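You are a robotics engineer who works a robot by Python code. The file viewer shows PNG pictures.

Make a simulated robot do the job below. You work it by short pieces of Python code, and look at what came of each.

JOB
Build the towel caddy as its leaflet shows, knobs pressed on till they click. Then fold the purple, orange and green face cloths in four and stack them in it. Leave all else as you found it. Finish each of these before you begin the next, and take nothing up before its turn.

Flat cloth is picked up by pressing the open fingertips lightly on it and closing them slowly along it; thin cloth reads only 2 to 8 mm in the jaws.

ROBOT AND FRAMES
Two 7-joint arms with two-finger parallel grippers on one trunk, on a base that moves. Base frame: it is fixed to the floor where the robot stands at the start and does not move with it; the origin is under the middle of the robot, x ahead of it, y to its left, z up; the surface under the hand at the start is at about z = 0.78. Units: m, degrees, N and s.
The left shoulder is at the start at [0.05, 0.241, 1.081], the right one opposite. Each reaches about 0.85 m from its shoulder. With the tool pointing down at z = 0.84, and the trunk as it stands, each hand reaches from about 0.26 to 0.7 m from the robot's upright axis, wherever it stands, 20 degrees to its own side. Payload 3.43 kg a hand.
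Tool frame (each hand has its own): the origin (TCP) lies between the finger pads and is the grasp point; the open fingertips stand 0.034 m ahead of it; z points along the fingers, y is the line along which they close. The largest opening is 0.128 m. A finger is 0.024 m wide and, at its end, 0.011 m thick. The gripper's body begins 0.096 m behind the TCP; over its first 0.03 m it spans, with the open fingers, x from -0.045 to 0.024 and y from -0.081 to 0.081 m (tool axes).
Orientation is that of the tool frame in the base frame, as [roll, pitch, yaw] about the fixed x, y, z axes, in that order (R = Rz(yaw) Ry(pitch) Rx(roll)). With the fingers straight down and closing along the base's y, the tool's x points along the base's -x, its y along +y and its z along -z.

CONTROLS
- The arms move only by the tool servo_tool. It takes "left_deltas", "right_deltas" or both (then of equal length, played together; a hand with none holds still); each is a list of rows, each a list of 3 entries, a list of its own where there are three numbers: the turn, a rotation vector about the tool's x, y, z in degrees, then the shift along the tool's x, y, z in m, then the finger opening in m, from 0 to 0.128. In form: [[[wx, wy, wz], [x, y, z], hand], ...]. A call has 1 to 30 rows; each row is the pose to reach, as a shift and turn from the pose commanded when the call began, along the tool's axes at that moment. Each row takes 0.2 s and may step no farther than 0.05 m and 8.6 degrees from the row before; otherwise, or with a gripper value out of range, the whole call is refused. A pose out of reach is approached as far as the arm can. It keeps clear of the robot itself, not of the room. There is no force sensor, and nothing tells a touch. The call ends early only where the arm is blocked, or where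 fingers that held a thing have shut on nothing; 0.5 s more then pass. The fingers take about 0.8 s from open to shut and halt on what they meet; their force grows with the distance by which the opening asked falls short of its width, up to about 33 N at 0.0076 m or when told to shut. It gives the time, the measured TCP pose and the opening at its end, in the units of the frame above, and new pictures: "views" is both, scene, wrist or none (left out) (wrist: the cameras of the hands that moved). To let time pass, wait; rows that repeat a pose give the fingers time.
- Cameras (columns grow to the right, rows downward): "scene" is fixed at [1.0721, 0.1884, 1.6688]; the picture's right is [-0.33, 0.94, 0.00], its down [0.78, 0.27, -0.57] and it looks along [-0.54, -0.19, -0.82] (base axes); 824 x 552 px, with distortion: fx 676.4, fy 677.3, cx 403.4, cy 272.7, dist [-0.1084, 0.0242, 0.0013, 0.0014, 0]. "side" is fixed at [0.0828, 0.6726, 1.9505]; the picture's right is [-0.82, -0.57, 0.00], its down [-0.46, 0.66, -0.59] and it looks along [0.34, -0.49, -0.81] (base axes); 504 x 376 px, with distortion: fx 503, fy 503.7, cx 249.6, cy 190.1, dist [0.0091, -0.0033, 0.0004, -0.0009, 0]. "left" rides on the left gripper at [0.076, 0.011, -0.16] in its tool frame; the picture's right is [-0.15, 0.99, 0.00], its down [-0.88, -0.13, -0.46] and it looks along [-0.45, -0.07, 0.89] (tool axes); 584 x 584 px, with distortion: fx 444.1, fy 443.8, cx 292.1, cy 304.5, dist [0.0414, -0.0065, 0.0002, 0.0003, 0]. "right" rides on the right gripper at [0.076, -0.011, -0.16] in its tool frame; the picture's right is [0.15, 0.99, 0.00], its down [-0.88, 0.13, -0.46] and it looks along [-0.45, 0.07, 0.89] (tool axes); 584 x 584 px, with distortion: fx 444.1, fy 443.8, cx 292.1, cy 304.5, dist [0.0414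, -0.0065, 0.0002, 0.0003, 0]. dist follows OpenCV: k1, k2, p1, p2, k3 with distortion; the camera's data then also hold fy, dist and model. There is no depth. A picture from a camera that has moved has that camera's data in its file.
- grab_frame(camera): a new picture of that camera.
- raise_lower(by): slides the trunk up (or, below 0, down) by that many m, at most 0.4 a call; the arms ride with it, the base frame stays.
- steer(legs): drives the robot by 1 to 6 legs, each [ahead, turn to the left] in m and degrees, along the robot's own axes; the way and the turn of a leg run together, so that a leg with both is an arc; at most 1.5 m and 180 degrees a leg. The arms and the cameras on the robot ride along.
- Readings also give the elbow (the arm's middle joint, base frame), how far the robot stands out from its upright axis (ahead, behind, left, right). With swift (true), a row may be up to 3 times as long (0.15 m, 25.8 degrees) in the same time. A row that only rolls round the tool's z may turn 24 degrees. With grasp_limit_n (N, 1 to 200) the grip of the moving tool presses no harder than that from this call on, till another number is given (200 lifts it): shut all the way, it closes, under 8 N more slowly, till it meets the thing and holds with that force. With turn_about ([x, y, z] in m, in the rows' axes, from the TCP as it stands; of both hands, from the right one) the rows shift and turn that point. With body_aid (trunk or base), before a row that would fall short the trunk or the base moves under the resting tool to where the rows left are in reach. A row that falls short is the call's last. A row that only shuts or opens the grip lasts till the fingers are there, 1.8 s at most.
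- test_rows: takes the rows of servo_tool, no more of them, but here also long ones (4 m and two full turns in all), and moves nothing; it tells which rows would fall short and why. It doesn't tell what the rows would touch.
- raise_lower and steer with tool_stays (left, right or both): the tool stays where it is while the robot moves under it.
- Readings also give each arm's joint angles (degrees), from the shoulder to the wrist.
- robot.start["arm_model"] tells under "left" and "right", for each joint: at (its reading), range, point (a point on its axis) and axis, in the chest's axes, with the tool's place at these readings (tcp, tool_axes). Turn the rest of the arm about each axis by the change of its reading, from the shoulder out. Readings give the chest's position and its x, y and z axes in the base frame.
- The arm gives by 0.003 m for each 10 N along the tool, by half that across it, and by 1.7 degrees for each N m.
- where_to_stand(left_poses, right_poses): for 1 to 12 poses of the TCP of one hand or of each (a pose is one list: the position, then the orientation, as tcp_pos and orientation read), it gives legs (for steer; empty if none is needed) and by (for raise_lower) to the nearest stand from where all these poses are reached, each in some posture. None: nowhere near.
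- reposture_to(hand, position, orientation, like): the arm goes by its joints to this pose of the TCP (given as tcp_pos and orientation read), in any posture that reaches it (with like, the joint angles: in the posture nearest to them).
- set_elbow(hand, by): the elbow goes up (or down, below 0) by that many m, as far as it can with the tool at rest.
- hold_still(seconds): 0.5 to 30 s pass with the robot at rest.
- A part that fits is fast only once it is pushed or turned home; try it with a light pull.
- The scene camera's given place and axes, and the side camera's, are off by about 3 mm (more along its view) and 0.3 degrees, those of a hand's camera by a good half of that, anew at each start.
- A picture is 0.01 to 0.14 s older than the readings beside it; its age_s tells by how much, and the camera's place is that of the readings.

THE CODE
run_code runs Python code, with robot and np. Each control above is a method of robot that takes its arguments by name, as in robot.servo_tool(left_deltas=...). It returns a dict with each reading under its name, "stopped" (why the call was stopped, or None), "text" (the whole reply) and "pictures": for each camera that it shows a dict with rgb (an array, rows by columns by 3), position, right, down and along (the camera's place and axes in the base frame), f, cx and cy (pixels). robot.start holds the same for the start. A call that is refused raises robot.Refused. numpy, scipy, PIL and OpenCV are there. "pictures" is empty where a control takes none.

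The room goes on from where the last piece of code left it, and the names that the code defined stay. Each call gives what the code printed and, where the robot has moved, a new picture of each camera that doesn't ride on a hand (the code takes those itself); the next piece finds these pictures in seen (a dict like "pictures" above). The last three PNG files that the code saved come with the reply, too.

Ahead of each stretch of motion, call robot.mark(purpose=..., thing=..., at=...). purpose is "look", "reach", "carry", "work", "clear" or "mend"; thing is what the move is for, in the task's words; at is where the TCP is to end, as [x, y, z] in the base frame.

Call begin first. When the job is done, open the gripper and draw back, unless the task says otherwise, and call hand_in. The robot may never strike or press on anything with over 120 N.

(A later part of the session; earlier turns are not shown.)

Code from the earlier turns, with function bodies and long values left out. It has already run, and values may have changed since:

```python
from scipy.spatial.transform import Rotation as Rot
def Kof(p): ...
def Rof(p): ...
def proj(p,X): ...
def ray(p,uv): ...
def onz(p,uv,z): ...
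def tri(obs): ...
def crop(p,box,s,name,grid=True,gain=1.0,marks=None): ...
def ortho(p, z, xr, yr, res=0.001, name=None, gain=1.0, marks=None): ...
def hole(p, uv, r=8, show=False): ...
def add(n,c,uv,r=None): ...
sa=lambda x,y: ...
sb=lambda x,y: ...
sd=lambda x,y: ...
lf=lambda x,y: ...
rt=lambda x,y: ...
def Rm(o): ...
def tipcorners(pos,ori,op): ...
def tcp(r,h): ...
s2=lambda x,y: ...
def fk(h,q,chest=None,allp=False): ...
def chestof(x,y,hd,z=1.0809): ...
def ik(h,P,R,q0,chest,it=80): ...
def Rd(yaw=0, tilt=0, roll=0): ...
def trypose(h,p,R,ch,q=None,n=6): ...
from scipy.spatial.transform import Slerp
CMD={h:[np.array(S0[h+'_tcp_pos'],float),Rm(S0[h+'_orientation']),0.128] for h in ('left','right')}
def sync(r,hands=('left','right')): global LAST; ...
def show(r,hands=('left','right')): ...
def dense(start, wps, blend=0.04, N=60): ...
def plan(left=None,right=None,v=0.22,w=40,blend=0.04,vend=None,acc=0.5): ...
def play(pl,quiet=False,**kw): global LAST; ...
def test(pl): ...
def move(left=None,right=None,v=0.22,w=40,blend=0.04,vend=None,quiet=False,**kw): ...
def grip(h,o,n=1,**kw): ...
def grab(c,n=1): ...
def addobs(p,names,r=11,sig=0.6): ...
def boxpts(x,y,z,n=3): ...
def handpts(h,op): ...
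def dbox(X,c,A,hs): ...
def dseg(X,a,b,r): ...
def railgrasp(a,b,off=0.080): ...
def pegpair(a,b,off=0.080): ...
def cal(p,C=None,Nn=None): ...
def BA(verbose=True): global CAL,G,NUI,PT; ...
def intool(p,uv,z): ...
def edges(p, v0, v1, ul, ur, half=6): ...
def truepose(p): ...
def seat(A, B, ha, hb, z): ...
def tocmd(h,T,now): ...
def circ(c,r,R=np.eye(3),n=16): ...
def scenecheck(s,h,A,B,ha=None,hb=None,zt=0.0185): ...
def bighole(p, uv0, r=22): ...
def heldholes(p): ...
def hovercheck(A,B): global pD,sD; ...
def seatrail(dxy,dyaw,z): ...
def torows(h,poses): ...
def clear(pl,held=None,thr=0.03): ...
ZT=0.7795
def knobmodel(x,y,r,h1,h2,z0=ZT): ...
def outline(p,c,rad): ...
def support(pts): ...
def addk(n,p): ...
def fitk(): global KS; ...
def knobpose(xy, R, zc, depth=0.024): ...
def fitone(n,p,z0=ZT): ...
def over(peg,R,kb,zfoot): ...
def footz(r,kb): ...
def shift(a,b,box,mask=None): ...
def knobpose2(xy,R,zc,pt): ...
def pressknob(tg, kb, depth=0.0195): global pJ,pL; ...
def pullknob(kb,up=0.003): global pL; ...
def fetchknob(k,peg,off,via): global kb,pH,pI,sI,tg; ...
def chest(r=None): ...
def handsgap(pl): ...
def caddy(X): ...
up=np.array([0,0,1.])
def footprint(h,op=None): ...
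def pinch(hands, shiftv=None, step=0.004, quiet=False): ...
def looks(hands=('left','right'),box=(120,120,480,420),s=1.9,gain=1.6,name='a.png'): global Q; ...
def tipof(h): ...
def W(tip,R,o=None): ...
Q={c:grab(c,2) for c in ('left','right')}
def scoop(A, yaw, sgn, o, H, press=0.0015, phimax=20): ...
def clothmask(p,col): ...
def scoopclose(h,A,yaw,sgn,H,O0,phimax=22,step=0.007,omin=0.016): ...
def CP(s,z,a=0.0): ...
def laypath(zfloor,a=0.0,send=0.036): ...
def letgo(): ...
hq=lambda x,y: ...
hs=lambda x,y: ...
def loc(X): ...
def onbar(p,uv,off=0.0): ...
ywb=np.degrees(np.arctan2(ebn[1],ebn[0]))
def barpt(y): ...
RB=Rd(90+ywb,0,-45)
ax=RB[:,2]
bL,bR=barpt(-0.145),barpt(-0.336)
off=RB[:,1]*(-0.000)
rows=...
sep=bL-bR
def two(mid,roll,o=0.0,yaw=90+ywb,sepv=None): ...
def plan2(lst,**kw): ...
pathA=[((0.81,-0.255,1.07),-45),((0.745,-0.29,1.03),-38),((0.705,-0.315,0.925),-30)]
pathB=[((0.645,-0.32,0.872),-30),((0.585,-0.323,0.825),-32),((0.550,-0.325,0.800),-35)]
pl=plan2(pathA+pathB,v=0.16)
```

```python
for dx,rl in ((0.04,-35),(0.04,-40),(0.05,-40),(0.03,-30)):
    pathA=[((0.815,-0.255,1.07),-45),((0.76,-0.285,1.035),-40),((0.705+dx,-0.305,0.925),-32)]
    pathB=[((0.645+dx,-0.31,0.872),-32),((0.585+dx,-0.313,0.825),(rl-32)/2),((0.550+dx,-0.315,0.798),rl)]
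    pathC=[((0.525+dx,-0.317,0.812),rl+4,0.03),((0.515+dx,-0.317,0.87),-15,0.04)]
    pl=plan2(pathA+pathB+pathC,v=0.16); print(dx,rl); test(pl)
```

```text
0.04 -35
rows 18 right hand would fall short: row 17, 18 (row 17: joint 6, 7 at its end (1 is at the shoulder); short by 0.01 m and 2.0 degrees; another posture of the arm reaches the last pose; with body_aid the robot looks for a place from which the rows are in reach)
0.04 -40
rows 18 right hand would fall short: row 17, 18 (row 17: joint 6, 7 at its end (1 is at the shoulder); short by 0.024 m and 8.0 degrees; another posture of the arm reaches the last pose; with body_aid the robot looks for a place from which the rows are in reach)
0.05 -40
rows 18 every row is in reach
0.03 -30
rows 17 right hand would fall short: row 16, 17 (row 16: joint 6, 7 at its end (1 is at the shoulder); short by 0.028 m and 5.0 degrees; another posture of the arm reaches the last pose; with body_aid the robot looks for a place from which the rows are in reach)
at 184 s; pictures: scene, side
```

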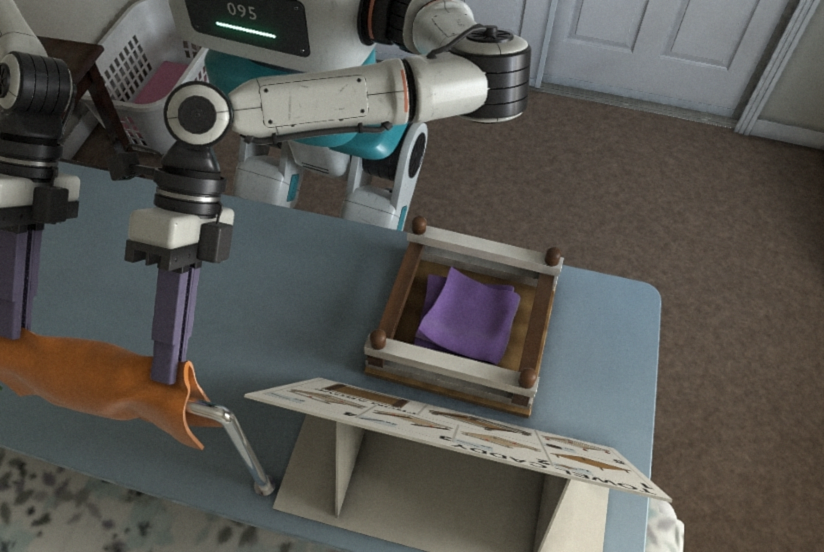

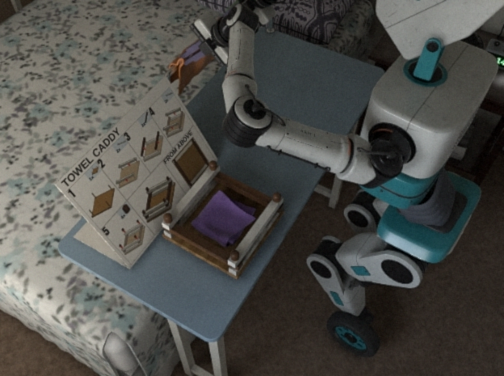

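```python
dx=0.055; rl=-40
pathA=[((0.815,-0.255,1.07),-45),((0.765,-0.285,1.04),-40),((0.745,-0.305,0.925),-32)]
pl=plan2(pathA,v=0.15); test(pl)
robot.mark(purpose='carry',thing='orange face cloth',at=[0.727,-0.305,0.954])
play(pl,grasp_limit_n=200)
looks(box=(0,0,584,584),s=1.2,gain=1.4)
```

```text
rows 9 every row is in reach
rows 9 t 186.4 stopped None
  left [ 0.7206 -0.2106  0.9534] [-147.8, 0.0, -85.7] op 0.0051 err mm [ 0.5  0.2 -0.4] deg [ 0.01 -0.2   0.15] q [113.2, 31.5, -103.6, 109.9, -104.2, 79.0, -3.5] el [0.509, 0.066, 1.186]
  right [ 0.7343 -0.4018  0.9537] [-147.8, 0.0, -85.7] op 0.0042 err mm [ 0.3  0.  -0.1] deg [ 0.01 -0.2   0.15] q [120.2, 25.0, -113.2, 103.7, -97.2, 63.8, 165.0] el [0.482, -0.676, 1.22]
at 187 s; pictures: scene, side, a.png
```

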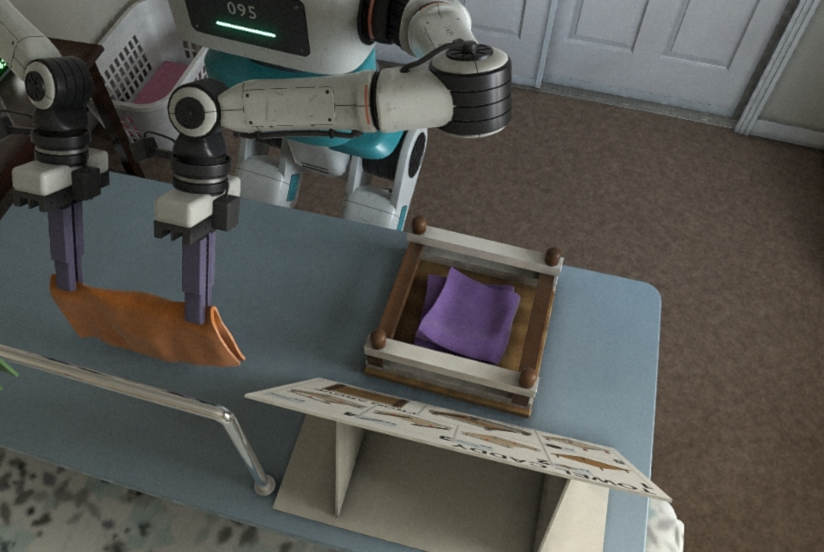

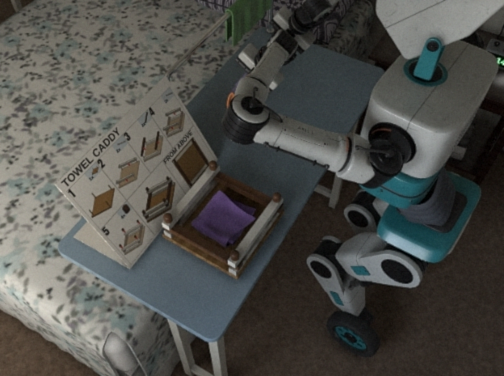

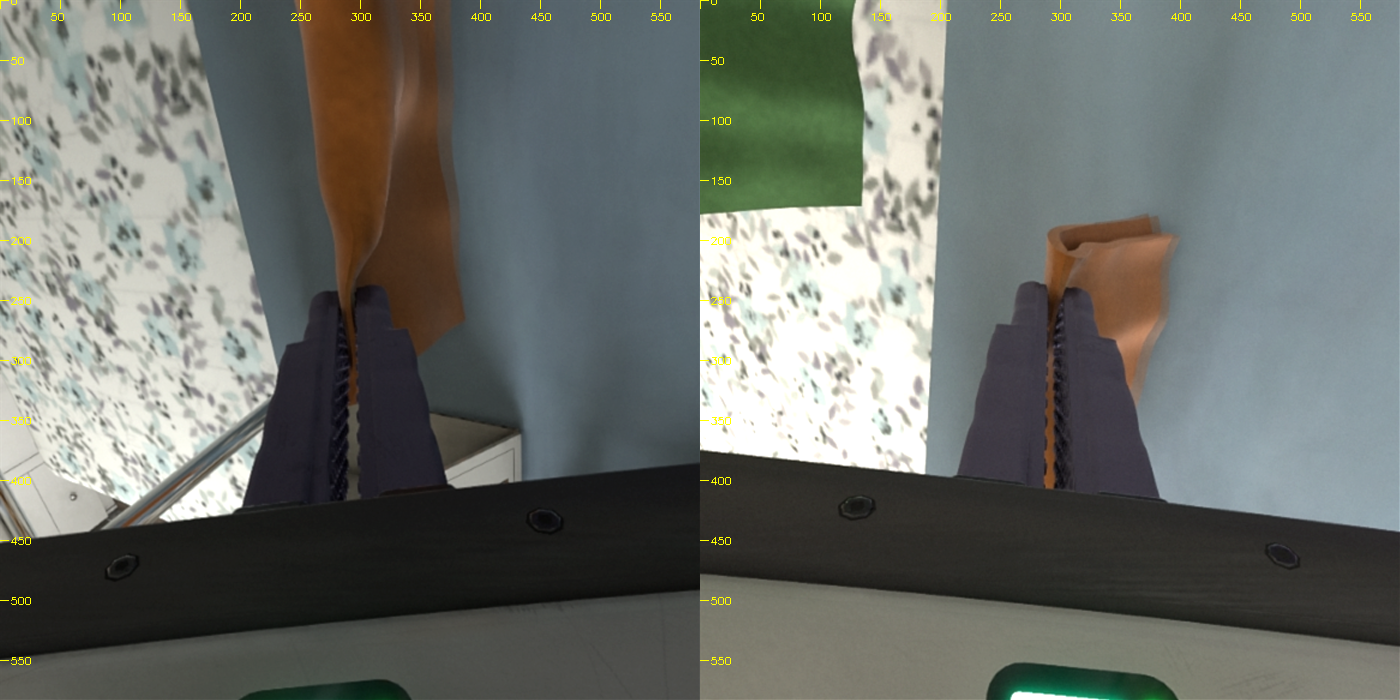

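```python
print([ (j.get('range')) for j in robot.start['arm_model']['right']['joints']] if 'joints' in robot.start['arm_model']['right'] else robot.start['arm_model']['right'].keys())
pathB=[((0.708,-0.31,0.876),-34),((0.645,-0.313,0.826),-38),((0.605,-0.315,0.799),-42)]
pl=plan2(pathB,v=0.11); r=test(pl); clear(pl)
if 'every row' in r['text']:
    robot.mark(purpose='work',thing='orange face cloth (first fold)',at=[0.582,-0.316,0.824])
    play(pl)
    looks(box=(0,0,584,584),s=1.2,gain=1.4)
```

```text
dict_keys(['at', 'range', 'point', 'axis', 'slides', 'tcp', 'tool_axes'])
rows 10 every row is in reach
left clearances {('fing', 'table'): (0.011, 9)}
right clearances {('fing', 'table'): (0.011, 9)}
rows 10 t 191.5 stopped None
  left [ 0.5761 -0.2214  0.825 ] [-138.2, 0.1, -85.8] op 0.0051 err mm [ 0.7 -0.3  0.7] deg [0.09 0.21 0.05] q [99.4, 20.6, -118.0, 139.7, -136.3, 94.3, 41.2] el [0.547, 0.012, 1.12]
  right [ 0.5894 -0.4121  0.8242] [-138.3, 0.0, -85.7] op 0.0042 err mm [ 0.2  0.  -0.1] deg [-0.02  0.3   0.15] q [55.8, 33.7, -79.2, 139.0, -158.8, 102.8, 172.2] el [0.452, -0.716, 0.933]
at 191 s; pictures: scene, side, a.png
```

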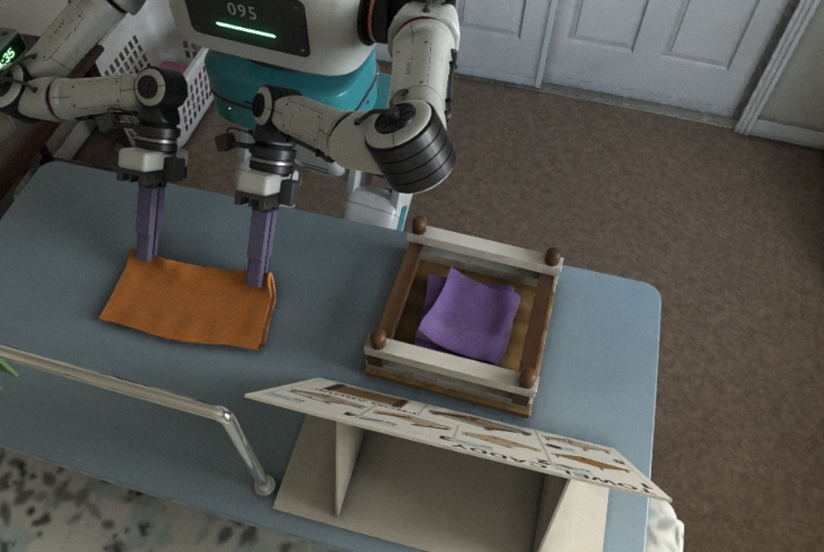

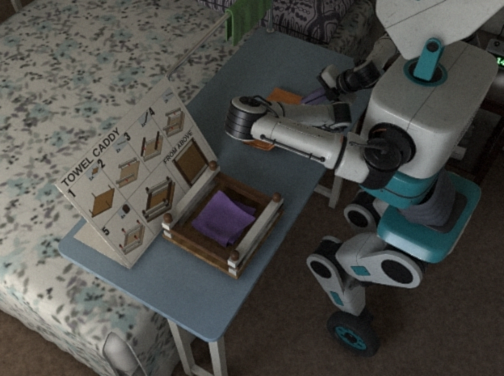

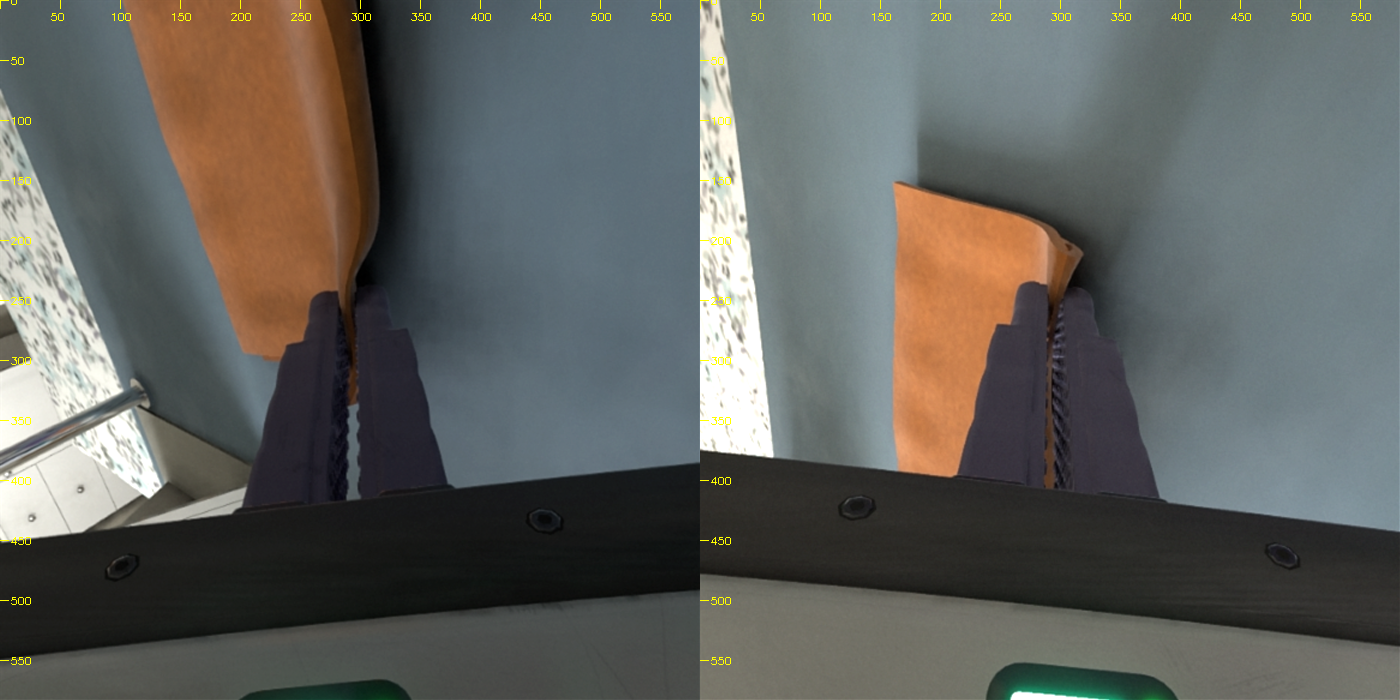

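```python
print(robot.start['arm_model']['right']['range'],robot.start['arm_model']['left']['range'])
Sc=grab('scene',3)
ortho(Sc,ZT+0.008,(0.54,0.78),(-0.50,-0.13),0.0004,'o.png',gain=1.3)
tl,tr=tipof('left'),tipof('right'); Rn=CMD['left'][1]; yb=90+ywb
L=[W(tl+[-0.002,0,0.002],Rn,0.022),W(tl+[-0.022,0,0.024],Rn,0.03),W((0.60,-0.21,0.872),Rd(125,0,-18),0.04),W((0.645,-0.20,0.85),Rd(184,0,14),0.05)]
Rr=[W(tr+[-0.002,0,0.002],Rn,0.022),W(tr+[-0.022,-0.003,0.024],Rn,0.03),W((0.61,-0.51,0.89),Rd(102,0,-32),0.04),W((0.66,-0.69,0.97),Rd(105,0,-25),0.048)]
pl=plan(L,Rr,v=[0.05,0.08,0.2,0.22],w=50,blend=0.02); test(pl); clear(pl); handsgap(pl)
```

```text
[[-66.0, 170.0], [-23.0, 147.0], [-147.0, 147.0], [2.0, 144.0], [-164.0, 164.0], [-115.0, 115.0], [-172.0, 172.0]] [[-66.0, 170.0], [-23.0, 147.0], [-147.0, 147.0], [2.0, 144.0], [-164.0, 164.0], [-115.0, 115.0], [-172.0, 172.0]]
rows 15 right hand would fall short: row 3, 4, 5, 6, 7 (row 3: joint 4, 7 at its end (1 is at the shoulder); short by 0.004 m and 0.0 degrees; another posture of the arm reaches the last pose; with body_aid the robot looks for a place from which the rows are in reach)
left clearances {('fing', 'table'): (0.005, 0)}
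right clearances {('fing', 'table'): (0.005, 0)}
gap between hands (0.033, 0)
at 191 s; pictures: scene, side, o.png
```

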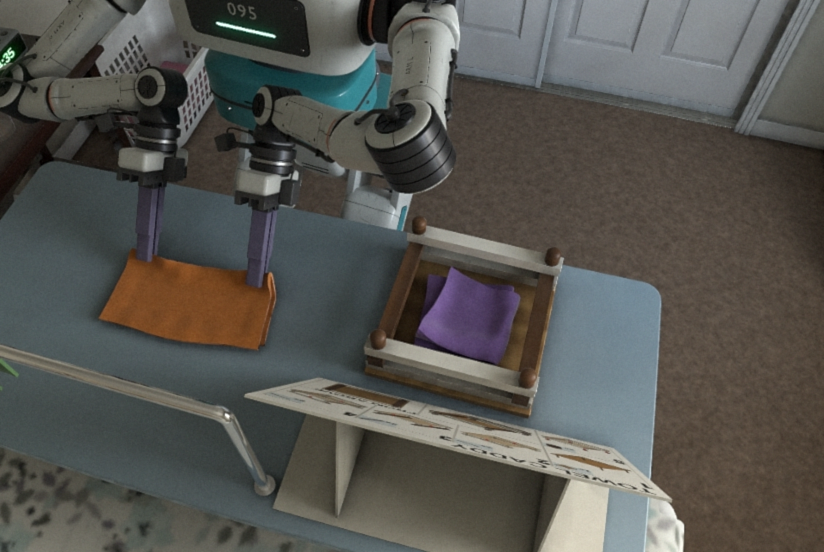

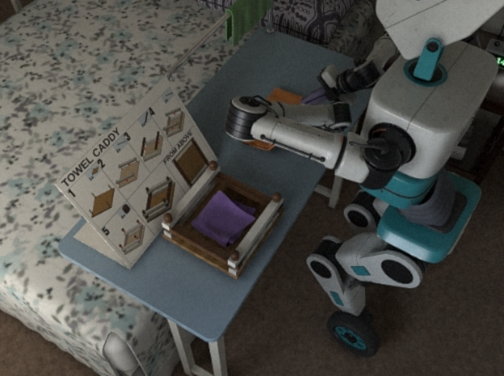

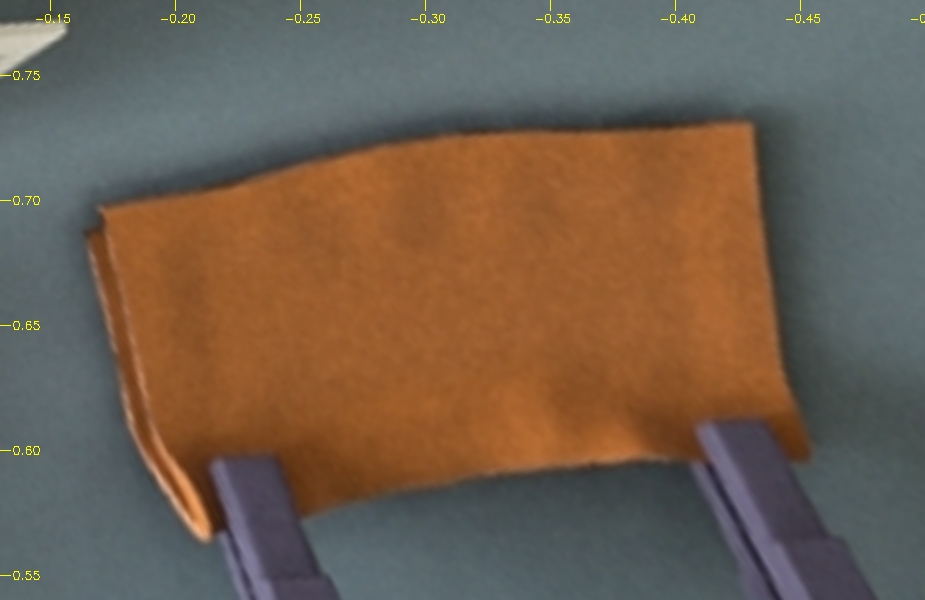

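```python
def relplan(y2,r2,y3,r3):
    Rr=[W(tr+[-0.001,0,0.002],Rd(yb+1,0,-41),0.022),W(tr+[-0.020,-0.003,0.026],Rd(y2,0,r2),0.03),W((0.62,-0.51,0.89),Rd(y3,0,r3),0.04),W((0.68,-0.69,0.98),Rd(105,0,-28),0.048)]
    return plan(L,Rr,v=[0.05,0.08,0.2,0.22],w=50,blend=0.02)
for a in ((100,-36,112,-28),(104,-35,120,-25),(108,-33,125,-25)):
    pl=relplan(*a); r=test(pl)
    if 'every' in r['text']: print(a); break
clear(pl); handsgap(pl)
```

```text
rows 15 every row is in reach
(100, -36, 112, -28)
left clearances {('fing', 'table'): (0.005, 0)}
right clearances {('fing', 'table'): (0.005, 0)}
gap between hands (0.037, 0)
at 191 s; pictures: scene, side
```

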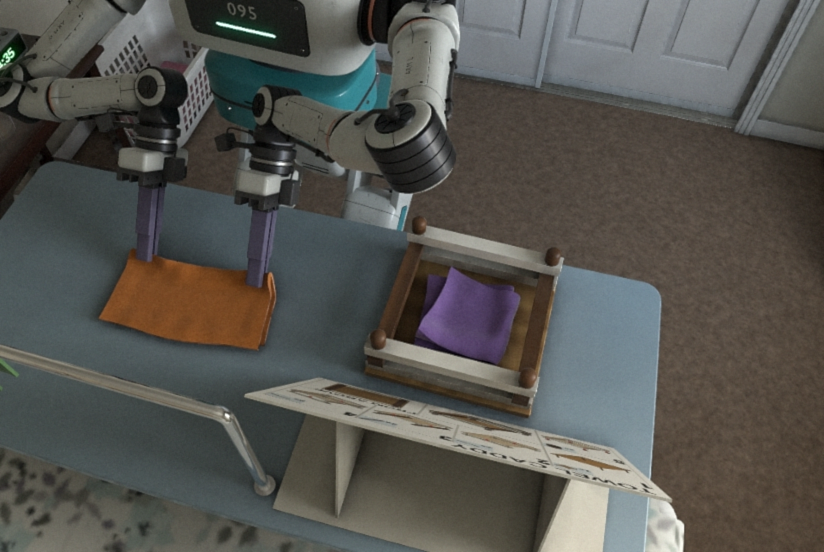

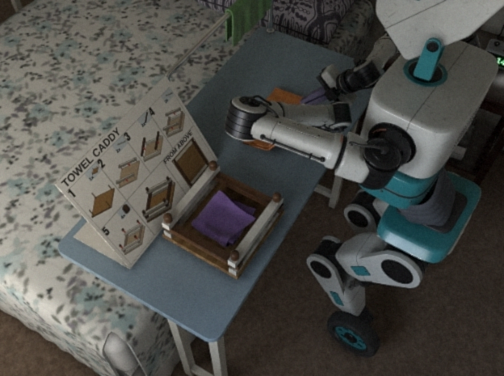

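```python
robot.mark(purpose='clear',thing='orange face cloth',at=[0.643,-0.192,0.883])
pl=relplan(100,-36,112,-28)
grip(['left','right'],0.02,1,quiet=True)
for h in pl: pl[h]=[(p,R,max(o,0.02)) for p,R,o in pl[h][1:]]
play(pl)
Sc=grab('scene',3)
ortho(Sc,ZT+0.008,(0.54,0.78),(-0.50,-0.13),0.0004,'o.png',gain=1.3)
looks(hands=('left',),box=(0,0,584,584),s=1.5,gain=1.4)
```

```text
Traceback (most recent call last):
  File "code89", line 5, in <module>
    play(pl)
    ~~~~^^^^
  File "code11", line 60, in play
    r=robot.servo_tool(**{h+'_deltas':torows(h,ps[a:b]) for h,ps in pl.items()},**kw); LAST=r
Refused: row 4 steps farther than a row can; nothing moved
at 192 s; pictures: scene, side
```

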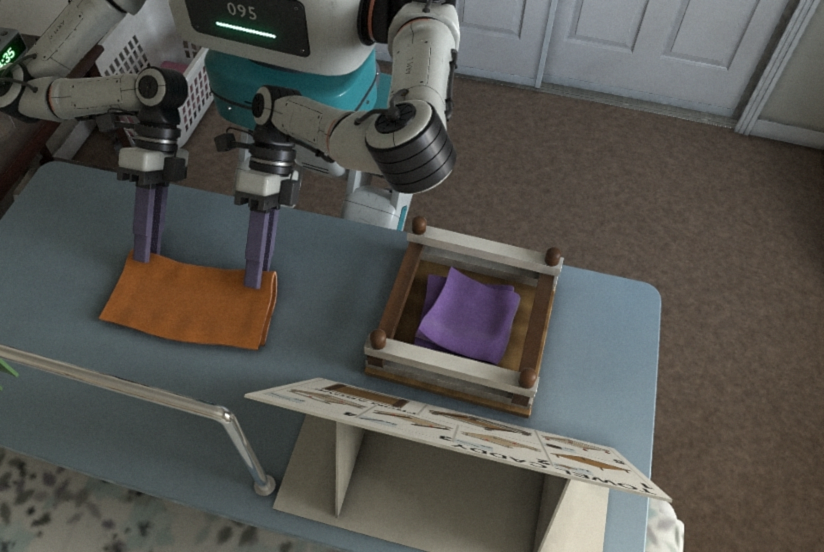

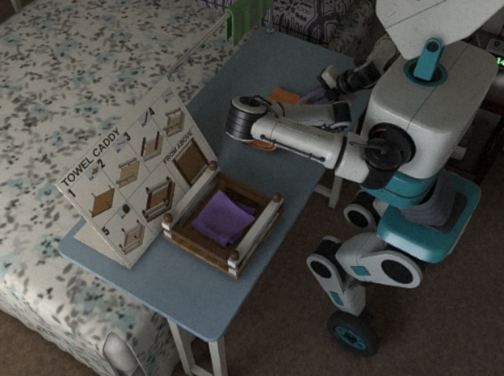

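```python
Rr=[W(tr+[-0.020,-0.003,0.026],Rd(101,0,-36),0.03),W((0.62,-0.51,0.89),Rd(112,0,-28),0.04),W((0.68,-0.69,0.98),Rd(105,0,-28),0.048)]
pl=plan(L[1:],Rr,v=[0.08,0.2,0.22],w=40,blend=0.02); r=test(pl); clear(pl); handsgap(pl)
if 'every' in r['text']:
    play(pl)
    Sc=grab('scene',3)
    ortho(Sc,ZT+0.008,(0.54,0.78),(-0.50,-0.13),0.0004,'o.png',gain=1.3)
    looks(hands=('left',),box=(0,0,584,584),s=1.5,gain=1.4)
```

```text
rows 17 every row is in reach
left clearances {('fing', 'table'): (0.006, 0)}
right clearances {('fing', 'table'): (0.006, 0)}
gap between hands (0.04, 0)
rows 17 t 196.2 stopped None
  left [ 0.6451 -0.1912  0.883 ] [165.8, 0.1, 4.2] op 0.0501 err mm [0.7 0.6 0. ] deg [-0.21  0.09  0.2 ] q [92.7, 44.9, -87.7, 106.3, -81.6, 80.3, 67.5] el [0.49, 0.126, 1.093]
  right [ 0.665  -0.6938  1.0104] [-152.1, 0.0, -74.7] op 0.0462 err mm [0.4 0.3 0.4] deg [-0.03  0.1   0.3 ] q [73.0, 71.5, -42.8, 107.6, -93.8, 94.4, 105.2] el [0.333, -0.846, 1.063]
at 196 s; pictures: scene, side, o.png, a.png
```

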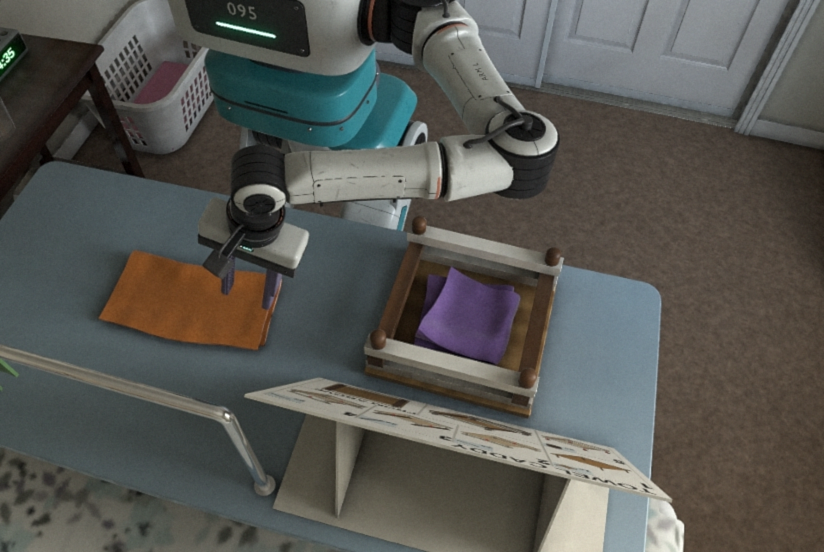

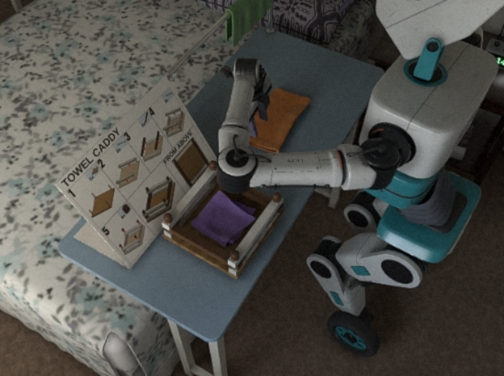

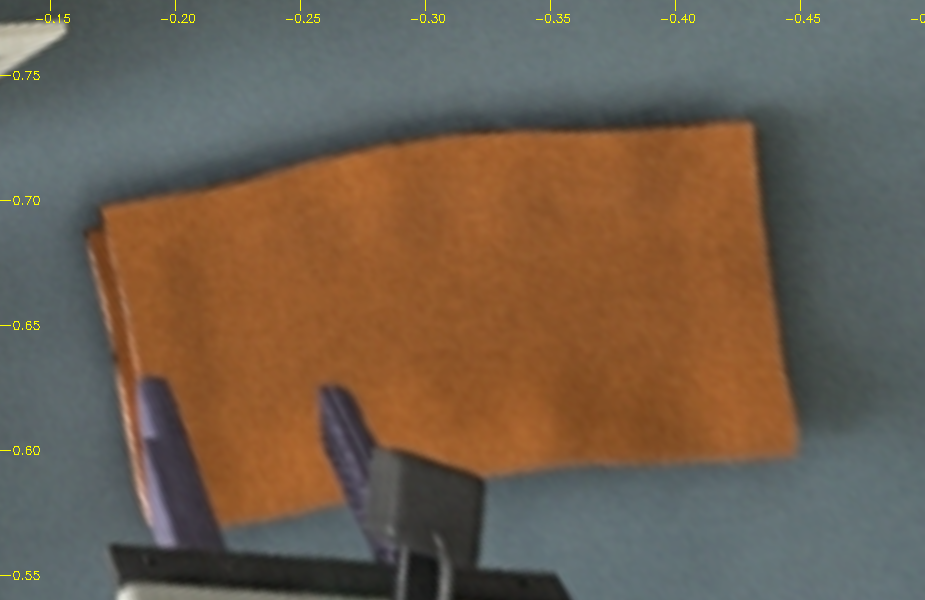

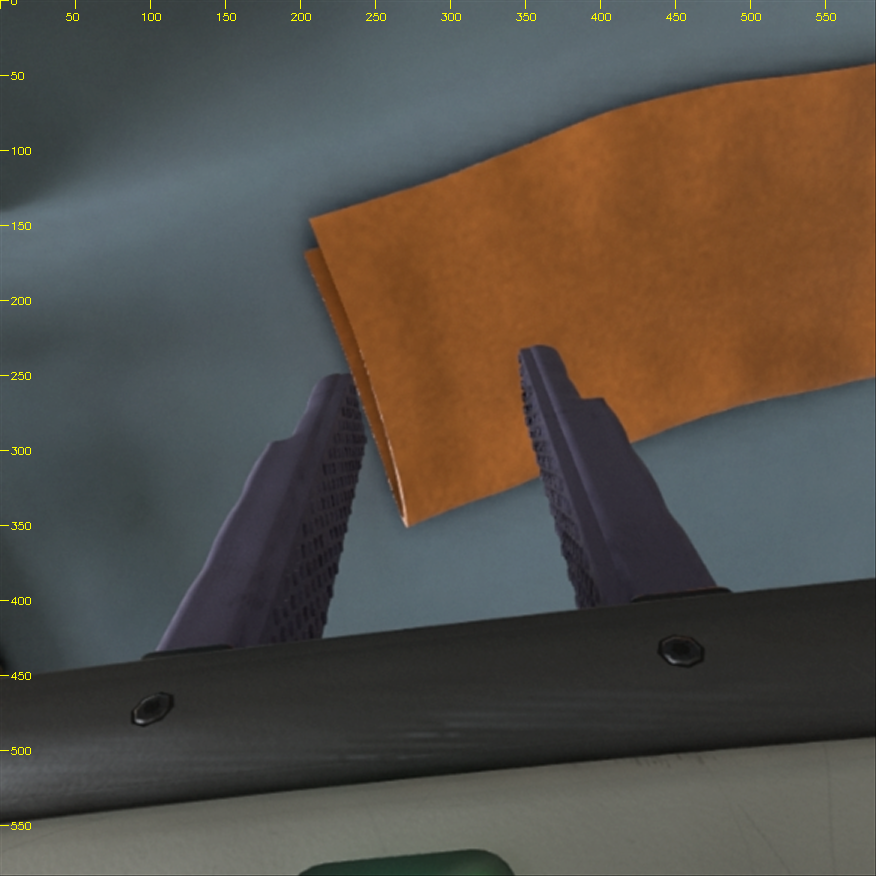

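```python
q=Q['left']
print('lower far-left',onz(q,(203,167),ZT+0.004),'upper far-left',onz(q,(206,145),ZT+0.009),'spine left',onz(q,(270,351),ZT+0.008))
print('mid lower',onz(q,(240,265),ZT+0.004),'mid upper',onz(q,(244,255),ZT+0.010))
Sd=grab('side',3)
crop(Sc,(90,240,290,360),5,'a.png',gain=1.3)
ortho(q,ZT+0.006,(0.54,0.78),(-0.36,-0.13),0.0004,'o.png',gain=1.3)
ortho(Sd,ZT+0.008,(0.54,0.78),(-0.50,-0.13),0.0004,'o2.png',gain=1.3)
print('scene far-right',onz(Sc,(99.5,318.5),ZT+0.009),'spine right',onz(Sc,(132,251.5),ZT+0.010))
```

```text
lower far-left [ 0.6828 -0.1697  0.7835] upper far-left [ 0.6943 -0.1728  0.7885] spine left [ 0.5609 -0.1942  0.7875]
mid lower [ 0.6234 -0.1824  0.7835] mid upper [ 0.6315 -0.185   0.7895]
scene far-right [ 0.7316 -0.4272  0.7885] spine right [ 0.6035 -0.4473  0.7895]
at 196 s; pictures: a.png, o.png, o2.png
```

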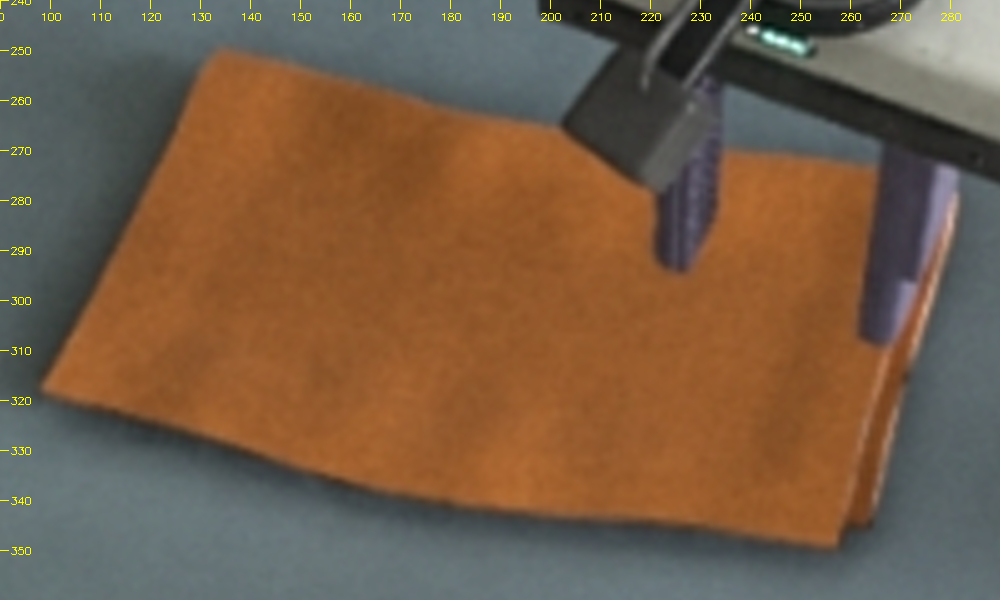

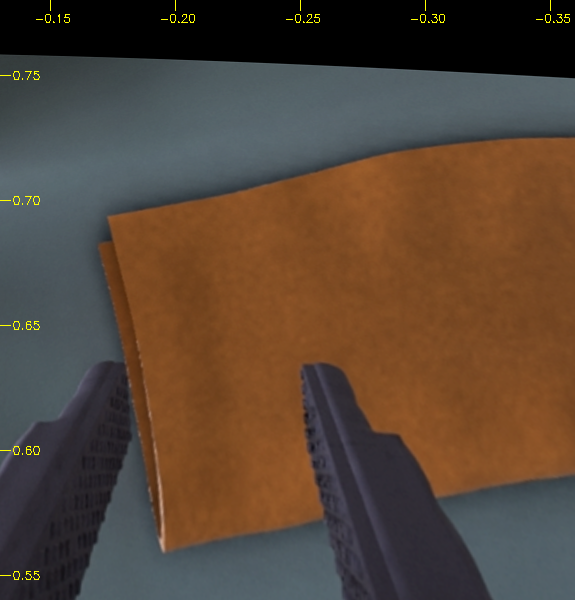

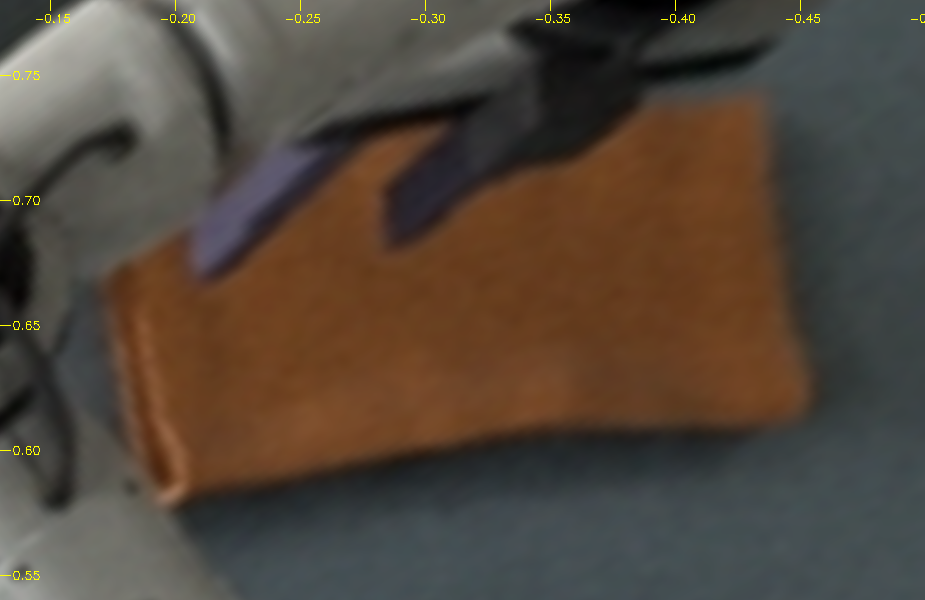

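```python
yo=8.5; E1=np.array([np.cos(np.radians(yo)),np.sin(np.radians(yo)),0]); E2=np.array([-E1[1],E1[0],0])
Eo=np.array([0.636,-0.1797,0]); Fo=np.array([0.671,-0.437,0])
A=Eo-E2*0.042; yawo=180+yo
p,R,o=scoop(A,yawo,1,0.05,0.009)
print(p,np.degrees(np.arcsin(abs(R[2,1]))),(Fo-Eo)@E1,(Fo-Eo)@E2)
pl=plan(left=[(p+up*0.018,R,o),(p,R,o)],v=[0.12,0.05],blend=0.01); test(pl); clear(pl)
robot.mark(purpose='reach',thing='orange face cloth (left edge)',at=[float(v) for v in p])
play(pl)
looks(hands=('left',),box=(120,60,480,420),s=2.4,gain=1.5)
```

```text
[ 0.6378 -0.1919  0.8169] 8.4844497413763 -0.0034158062659816915 -0.25964711103255755
rows 5 every row is in reach
left clearances {('fing', 'table'): (-0.003, 4)}
rows 5 t 197.6 stopped None
  left [ 0.6377 -0.1917  0.8192] [171.6, -0.1, 8.7] op 0.0501 err mm [-0.1  0.2  2.3] deg [ 0.1  -0.09  0.2 ] q [88.2, 41.7, -93.1, 107.3, -90.6, 78.1, 76.2] el [0.501, 0.112, 1.073]
at 198 s; pictures: scene, side, a.png
```

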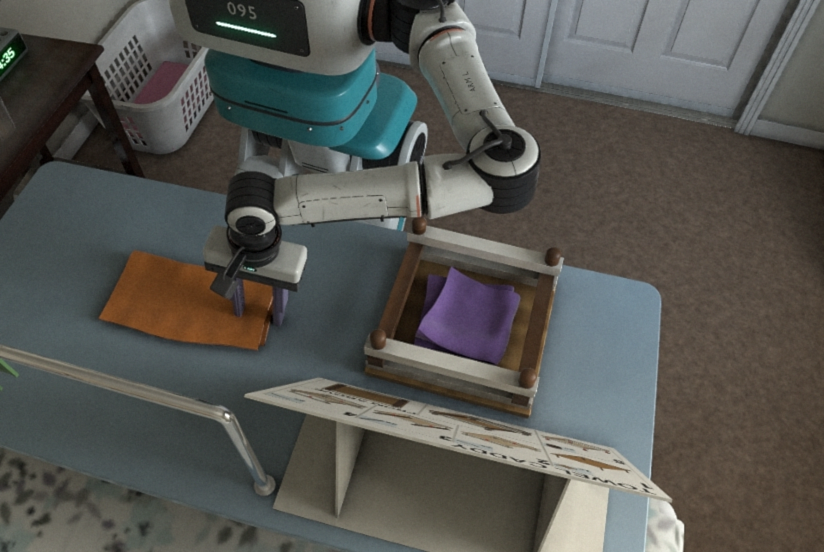

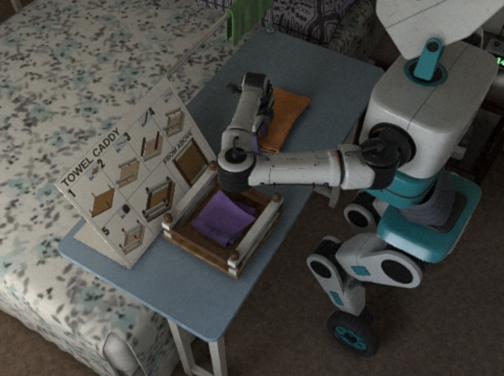

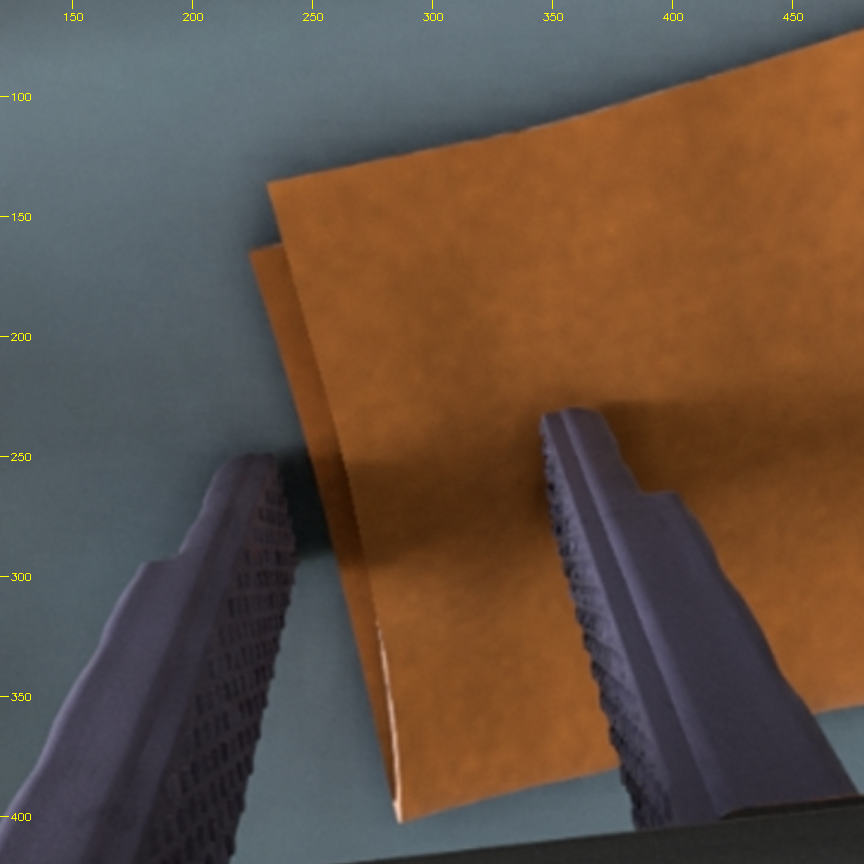

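```python
robot.mark(purpose='work',thing='orange face cloth (second fold)',at=[float(v) for v in np.r_[(A+E2*0.02)[:2],0.82]])
scoopclose('left',A,yawo,1,0.009,0.05)
print(tipof('left'))
looks(hands=('left',),box=(120,60,480,420),s=2.4,gain=1.5)
Sc=grab('scene',3); crop(Sc,(190,240,330,370),6,'b.png',gain=1.4)
```

```text
rows 7 t 204.3 stopped None
  left [ 0.6395 -0.2025  0.8178] [160.6, 0.0, 8.6] op 0.0075 err mm [0.1 0.2 0.9] deg [0.07 0.01 0.1 ] q [84.9, 47.5, -91.2, 109.6, -88.9, 67.9, 71.5] el [0.48, 0.136, 1.061]
[ 0.6411 -0.2139  0.7849]
at 204 s; pictures: scene, side, a.png, b.png
```

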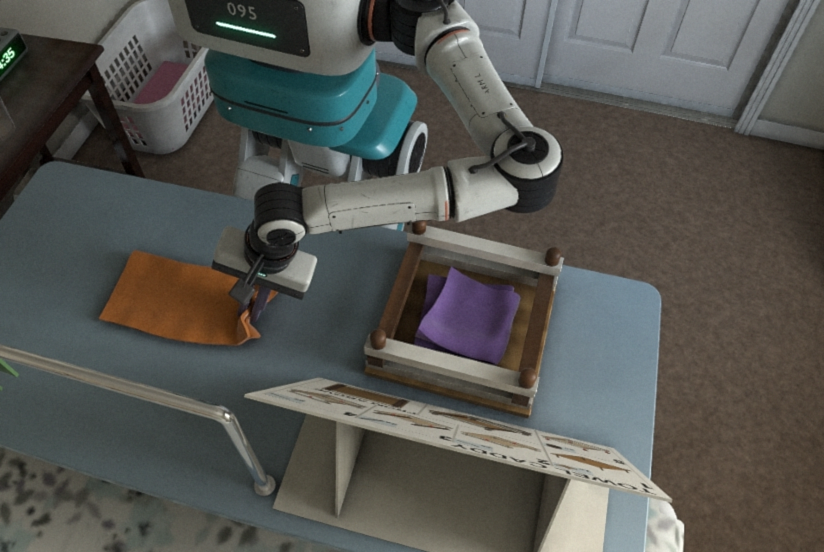

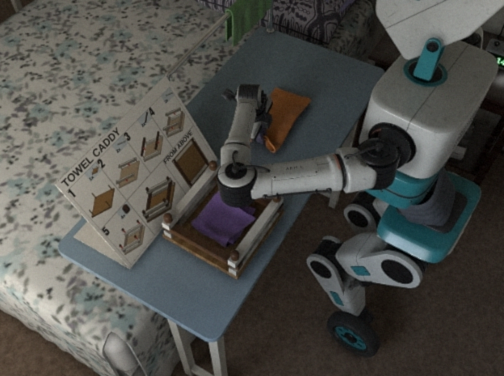

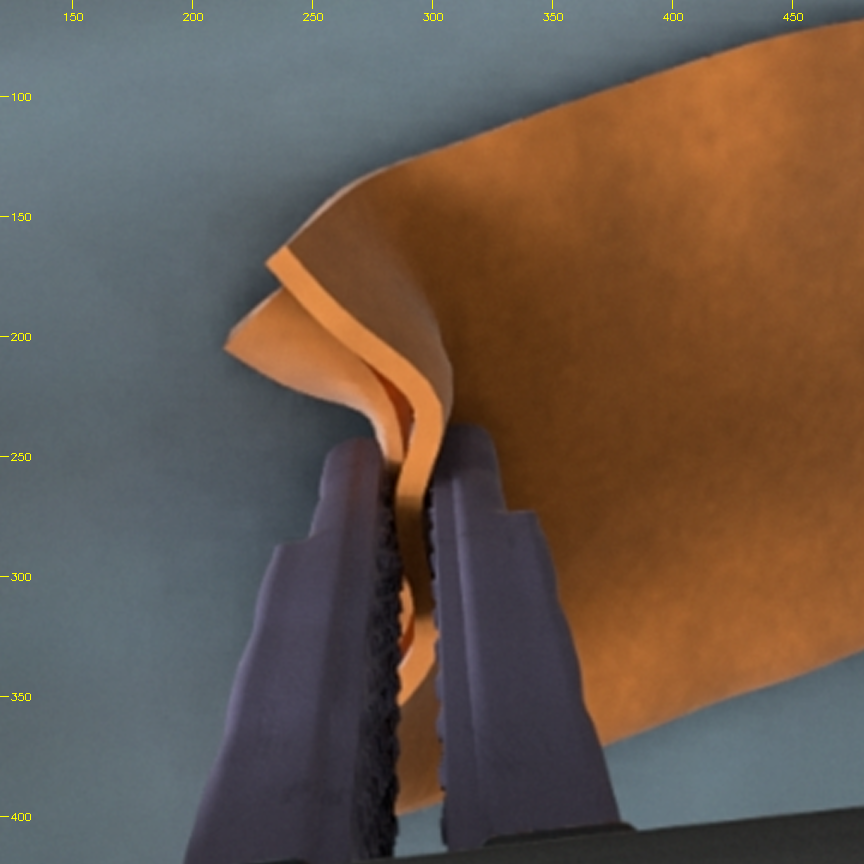

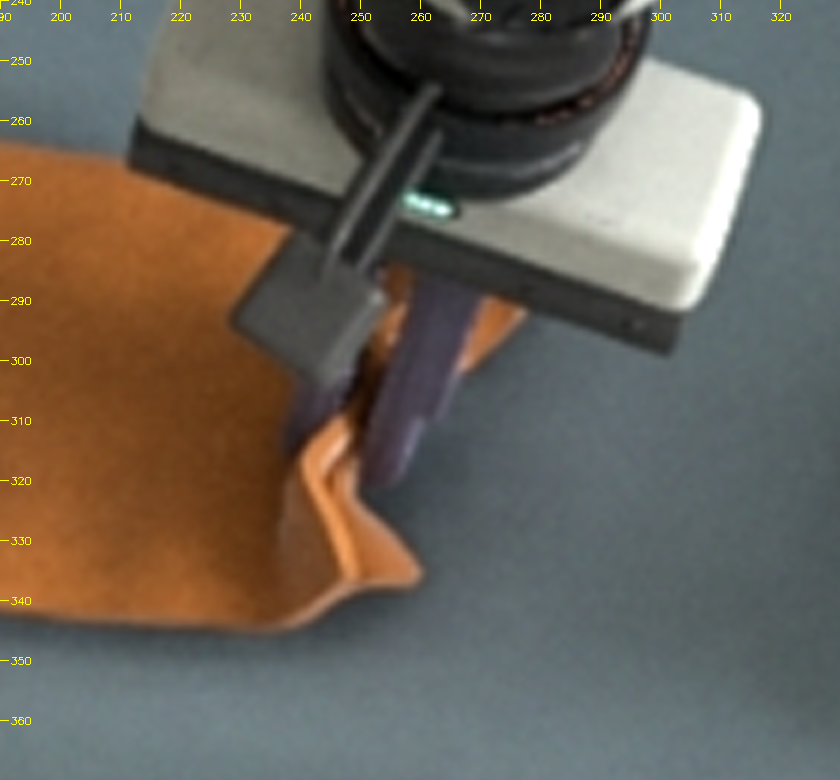

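```python
Fo=np.array([0.669,-0.438,0])
def foldplan(Fo,E2,yaw,rend=-28,inside=0.039,v=0.13):
    t0=tipof('left'); a0=np.r_[t0[:2],ZT]; a1=np.r_[(Fo+E2*inside)[:2],ZT]; d=a1-a0
    wp=[W(a0+d*f+up*z,Rd(yaw,0,r),0.0) for f,z,r in ((0.05,0.028,17),(0.2,0.062,8),(0.5,0.086,-4),(0.8,0.066,(rend*0.65)),(1,0.027,rend))]
    return plan(left=wp,v=v,blend=0.02)
pl=foldplan(Fo,E2,yawo); test(pl); clear(pl); handsgap(pl)
```

```text
rows 11 left hand would fall short: row 9, 10, 11 (row 9: the arm would meet the robot's body; short by 0.006 m and 1.0 degrees; no clear posture reaches the last pose from here; it does with the tool turned by [-18.0, -22.0, -10.0] degrees about the base axes; with body_aid the robot looks for a place from which the rows are in reach)
left clearances {('fing', 'table'): (0.006, 0)}
gap between hands (0.079, 10)
at 204 s; pictures: scene, side
```

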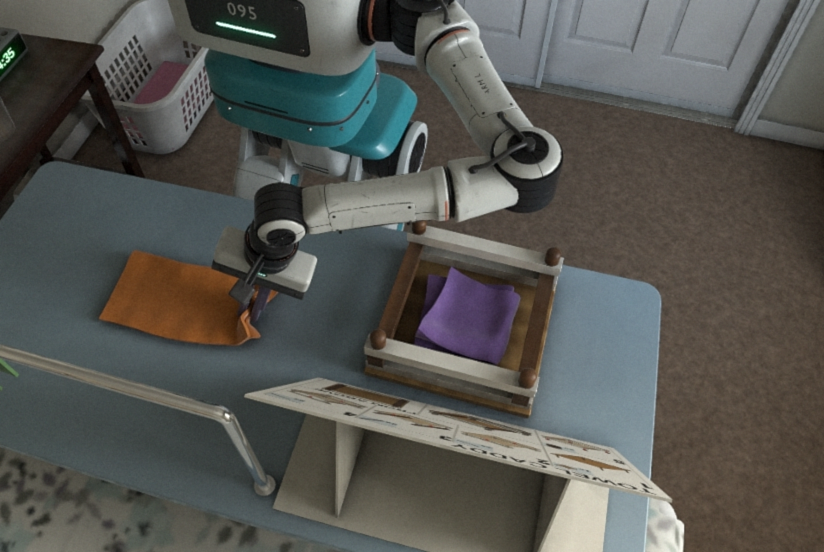

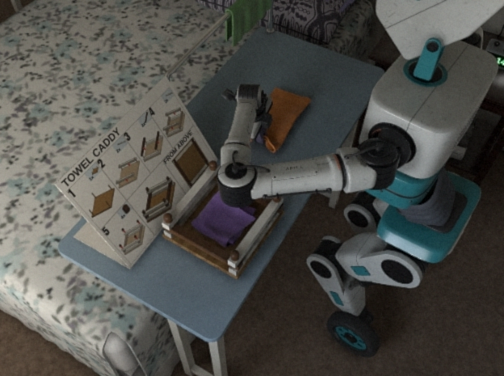

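```python
def withright(pl,tip,R):
    n=len(pl['left']); p0,R0,o=CMD['right']; p1=W(tip,R)[0]; sl=Slerp([0,1],Rot.from_matrix([R0,R]))
    s=np.clip(np.arange(1,n+1)/(0.75*n),0,1); s=s*s*(3-2*s)
    return dict(pl,right=[(p0+(p1-p0)*k,sl(k).as_matrix(),o) for k in s])
for rend in (-28,-20,-14,-8):
    pl=foldplan(Fo,E2,yawo,rend); print(rend,end=' '); test(pl)
    print('  with right away',end=' '); test(withright(pl,(0.68,-0.80,0.98),Rd(100,0,-28)))
```

```text
-28 rows 11 left hand would fall short: row 9, 10, 11 (row 9: the arm would meet the robot's body; short by 0.006 m and 1.0 degrees; no clear posture reaches the last pose from here; it does with the tool turned by [-18.0, -22.0, -10.0] degrees about the base axes; with body_aid the robot looks for a place from which the rows are in reach)
  with right away rows 11 left hand would fall short: row 9, 10, 11 (row 9: the arm would meet the robot's body; short by 0.006 m and 1.0 degrees; no clear posture reaches the last pose from here; it does with the tool turned by [-18.0, -22.0, -10.0] degrees about the base axes; with body_aid the robot looks for a place from which the rows are in reach)
-20 rows 11 left hand would fall short: row 10, 11 (row 10: the arm would meet the robot's body; short by 0.009 m and 1.0 degrees; no clear posture reaches the last pose from here; it does with the base 0.1 m ahead and 0.0 to the left; it does with the tool turned by [-9.0, -11.0, -4.0] degrees about the base axes; with body_aid the robot looks for a place from which the rows are in reach)
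  with right away rows 11 left hand would fall short: row 10, 11 (row 10: the arm would meet the robot's body; short by 0.009 m and 1.0 degrees; no clear posture reaches the last pose from here; it does with the base 0.1 m ahead and 0.0 to the left; it does with the tool turned by [-9.0, -11.0, -4.0] degrees about the base axes; with body_aid the robot looks for a place from which the rows are in reach)
-14 rows 11 left hand would fall short: row 11 (row 11: the arm would meet the robot's body; short by 0.004 m and 0.0 degrees; no clear posture reaches the last pose from here; it does with the base 0.1 m ahead and 0.0 to the left; it does with the tool turned by [2.0, -14.0, -4.0] degrees about the base axes; with body_aid the robot looks for a place from which the rows are in reach)
  with right away rows 11 left hand would fall short: row 11 (row 11: the arm would meet the robot's body; short by 0.004 m and 0.0 degrees; no clear posture reaches the last pose from here; it does with the base 0.1 m ahead and 0.0 to the left; it does with the tool turned by [2.0, -14.0, -4.0] degrees about the base axes; with body_aid the robot looks for a place from which the rows are in reach)
-8 rows 11 every row is in reach
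  with right away rows 11 every row is in reach
at 204 s; pictures: scene, side
```

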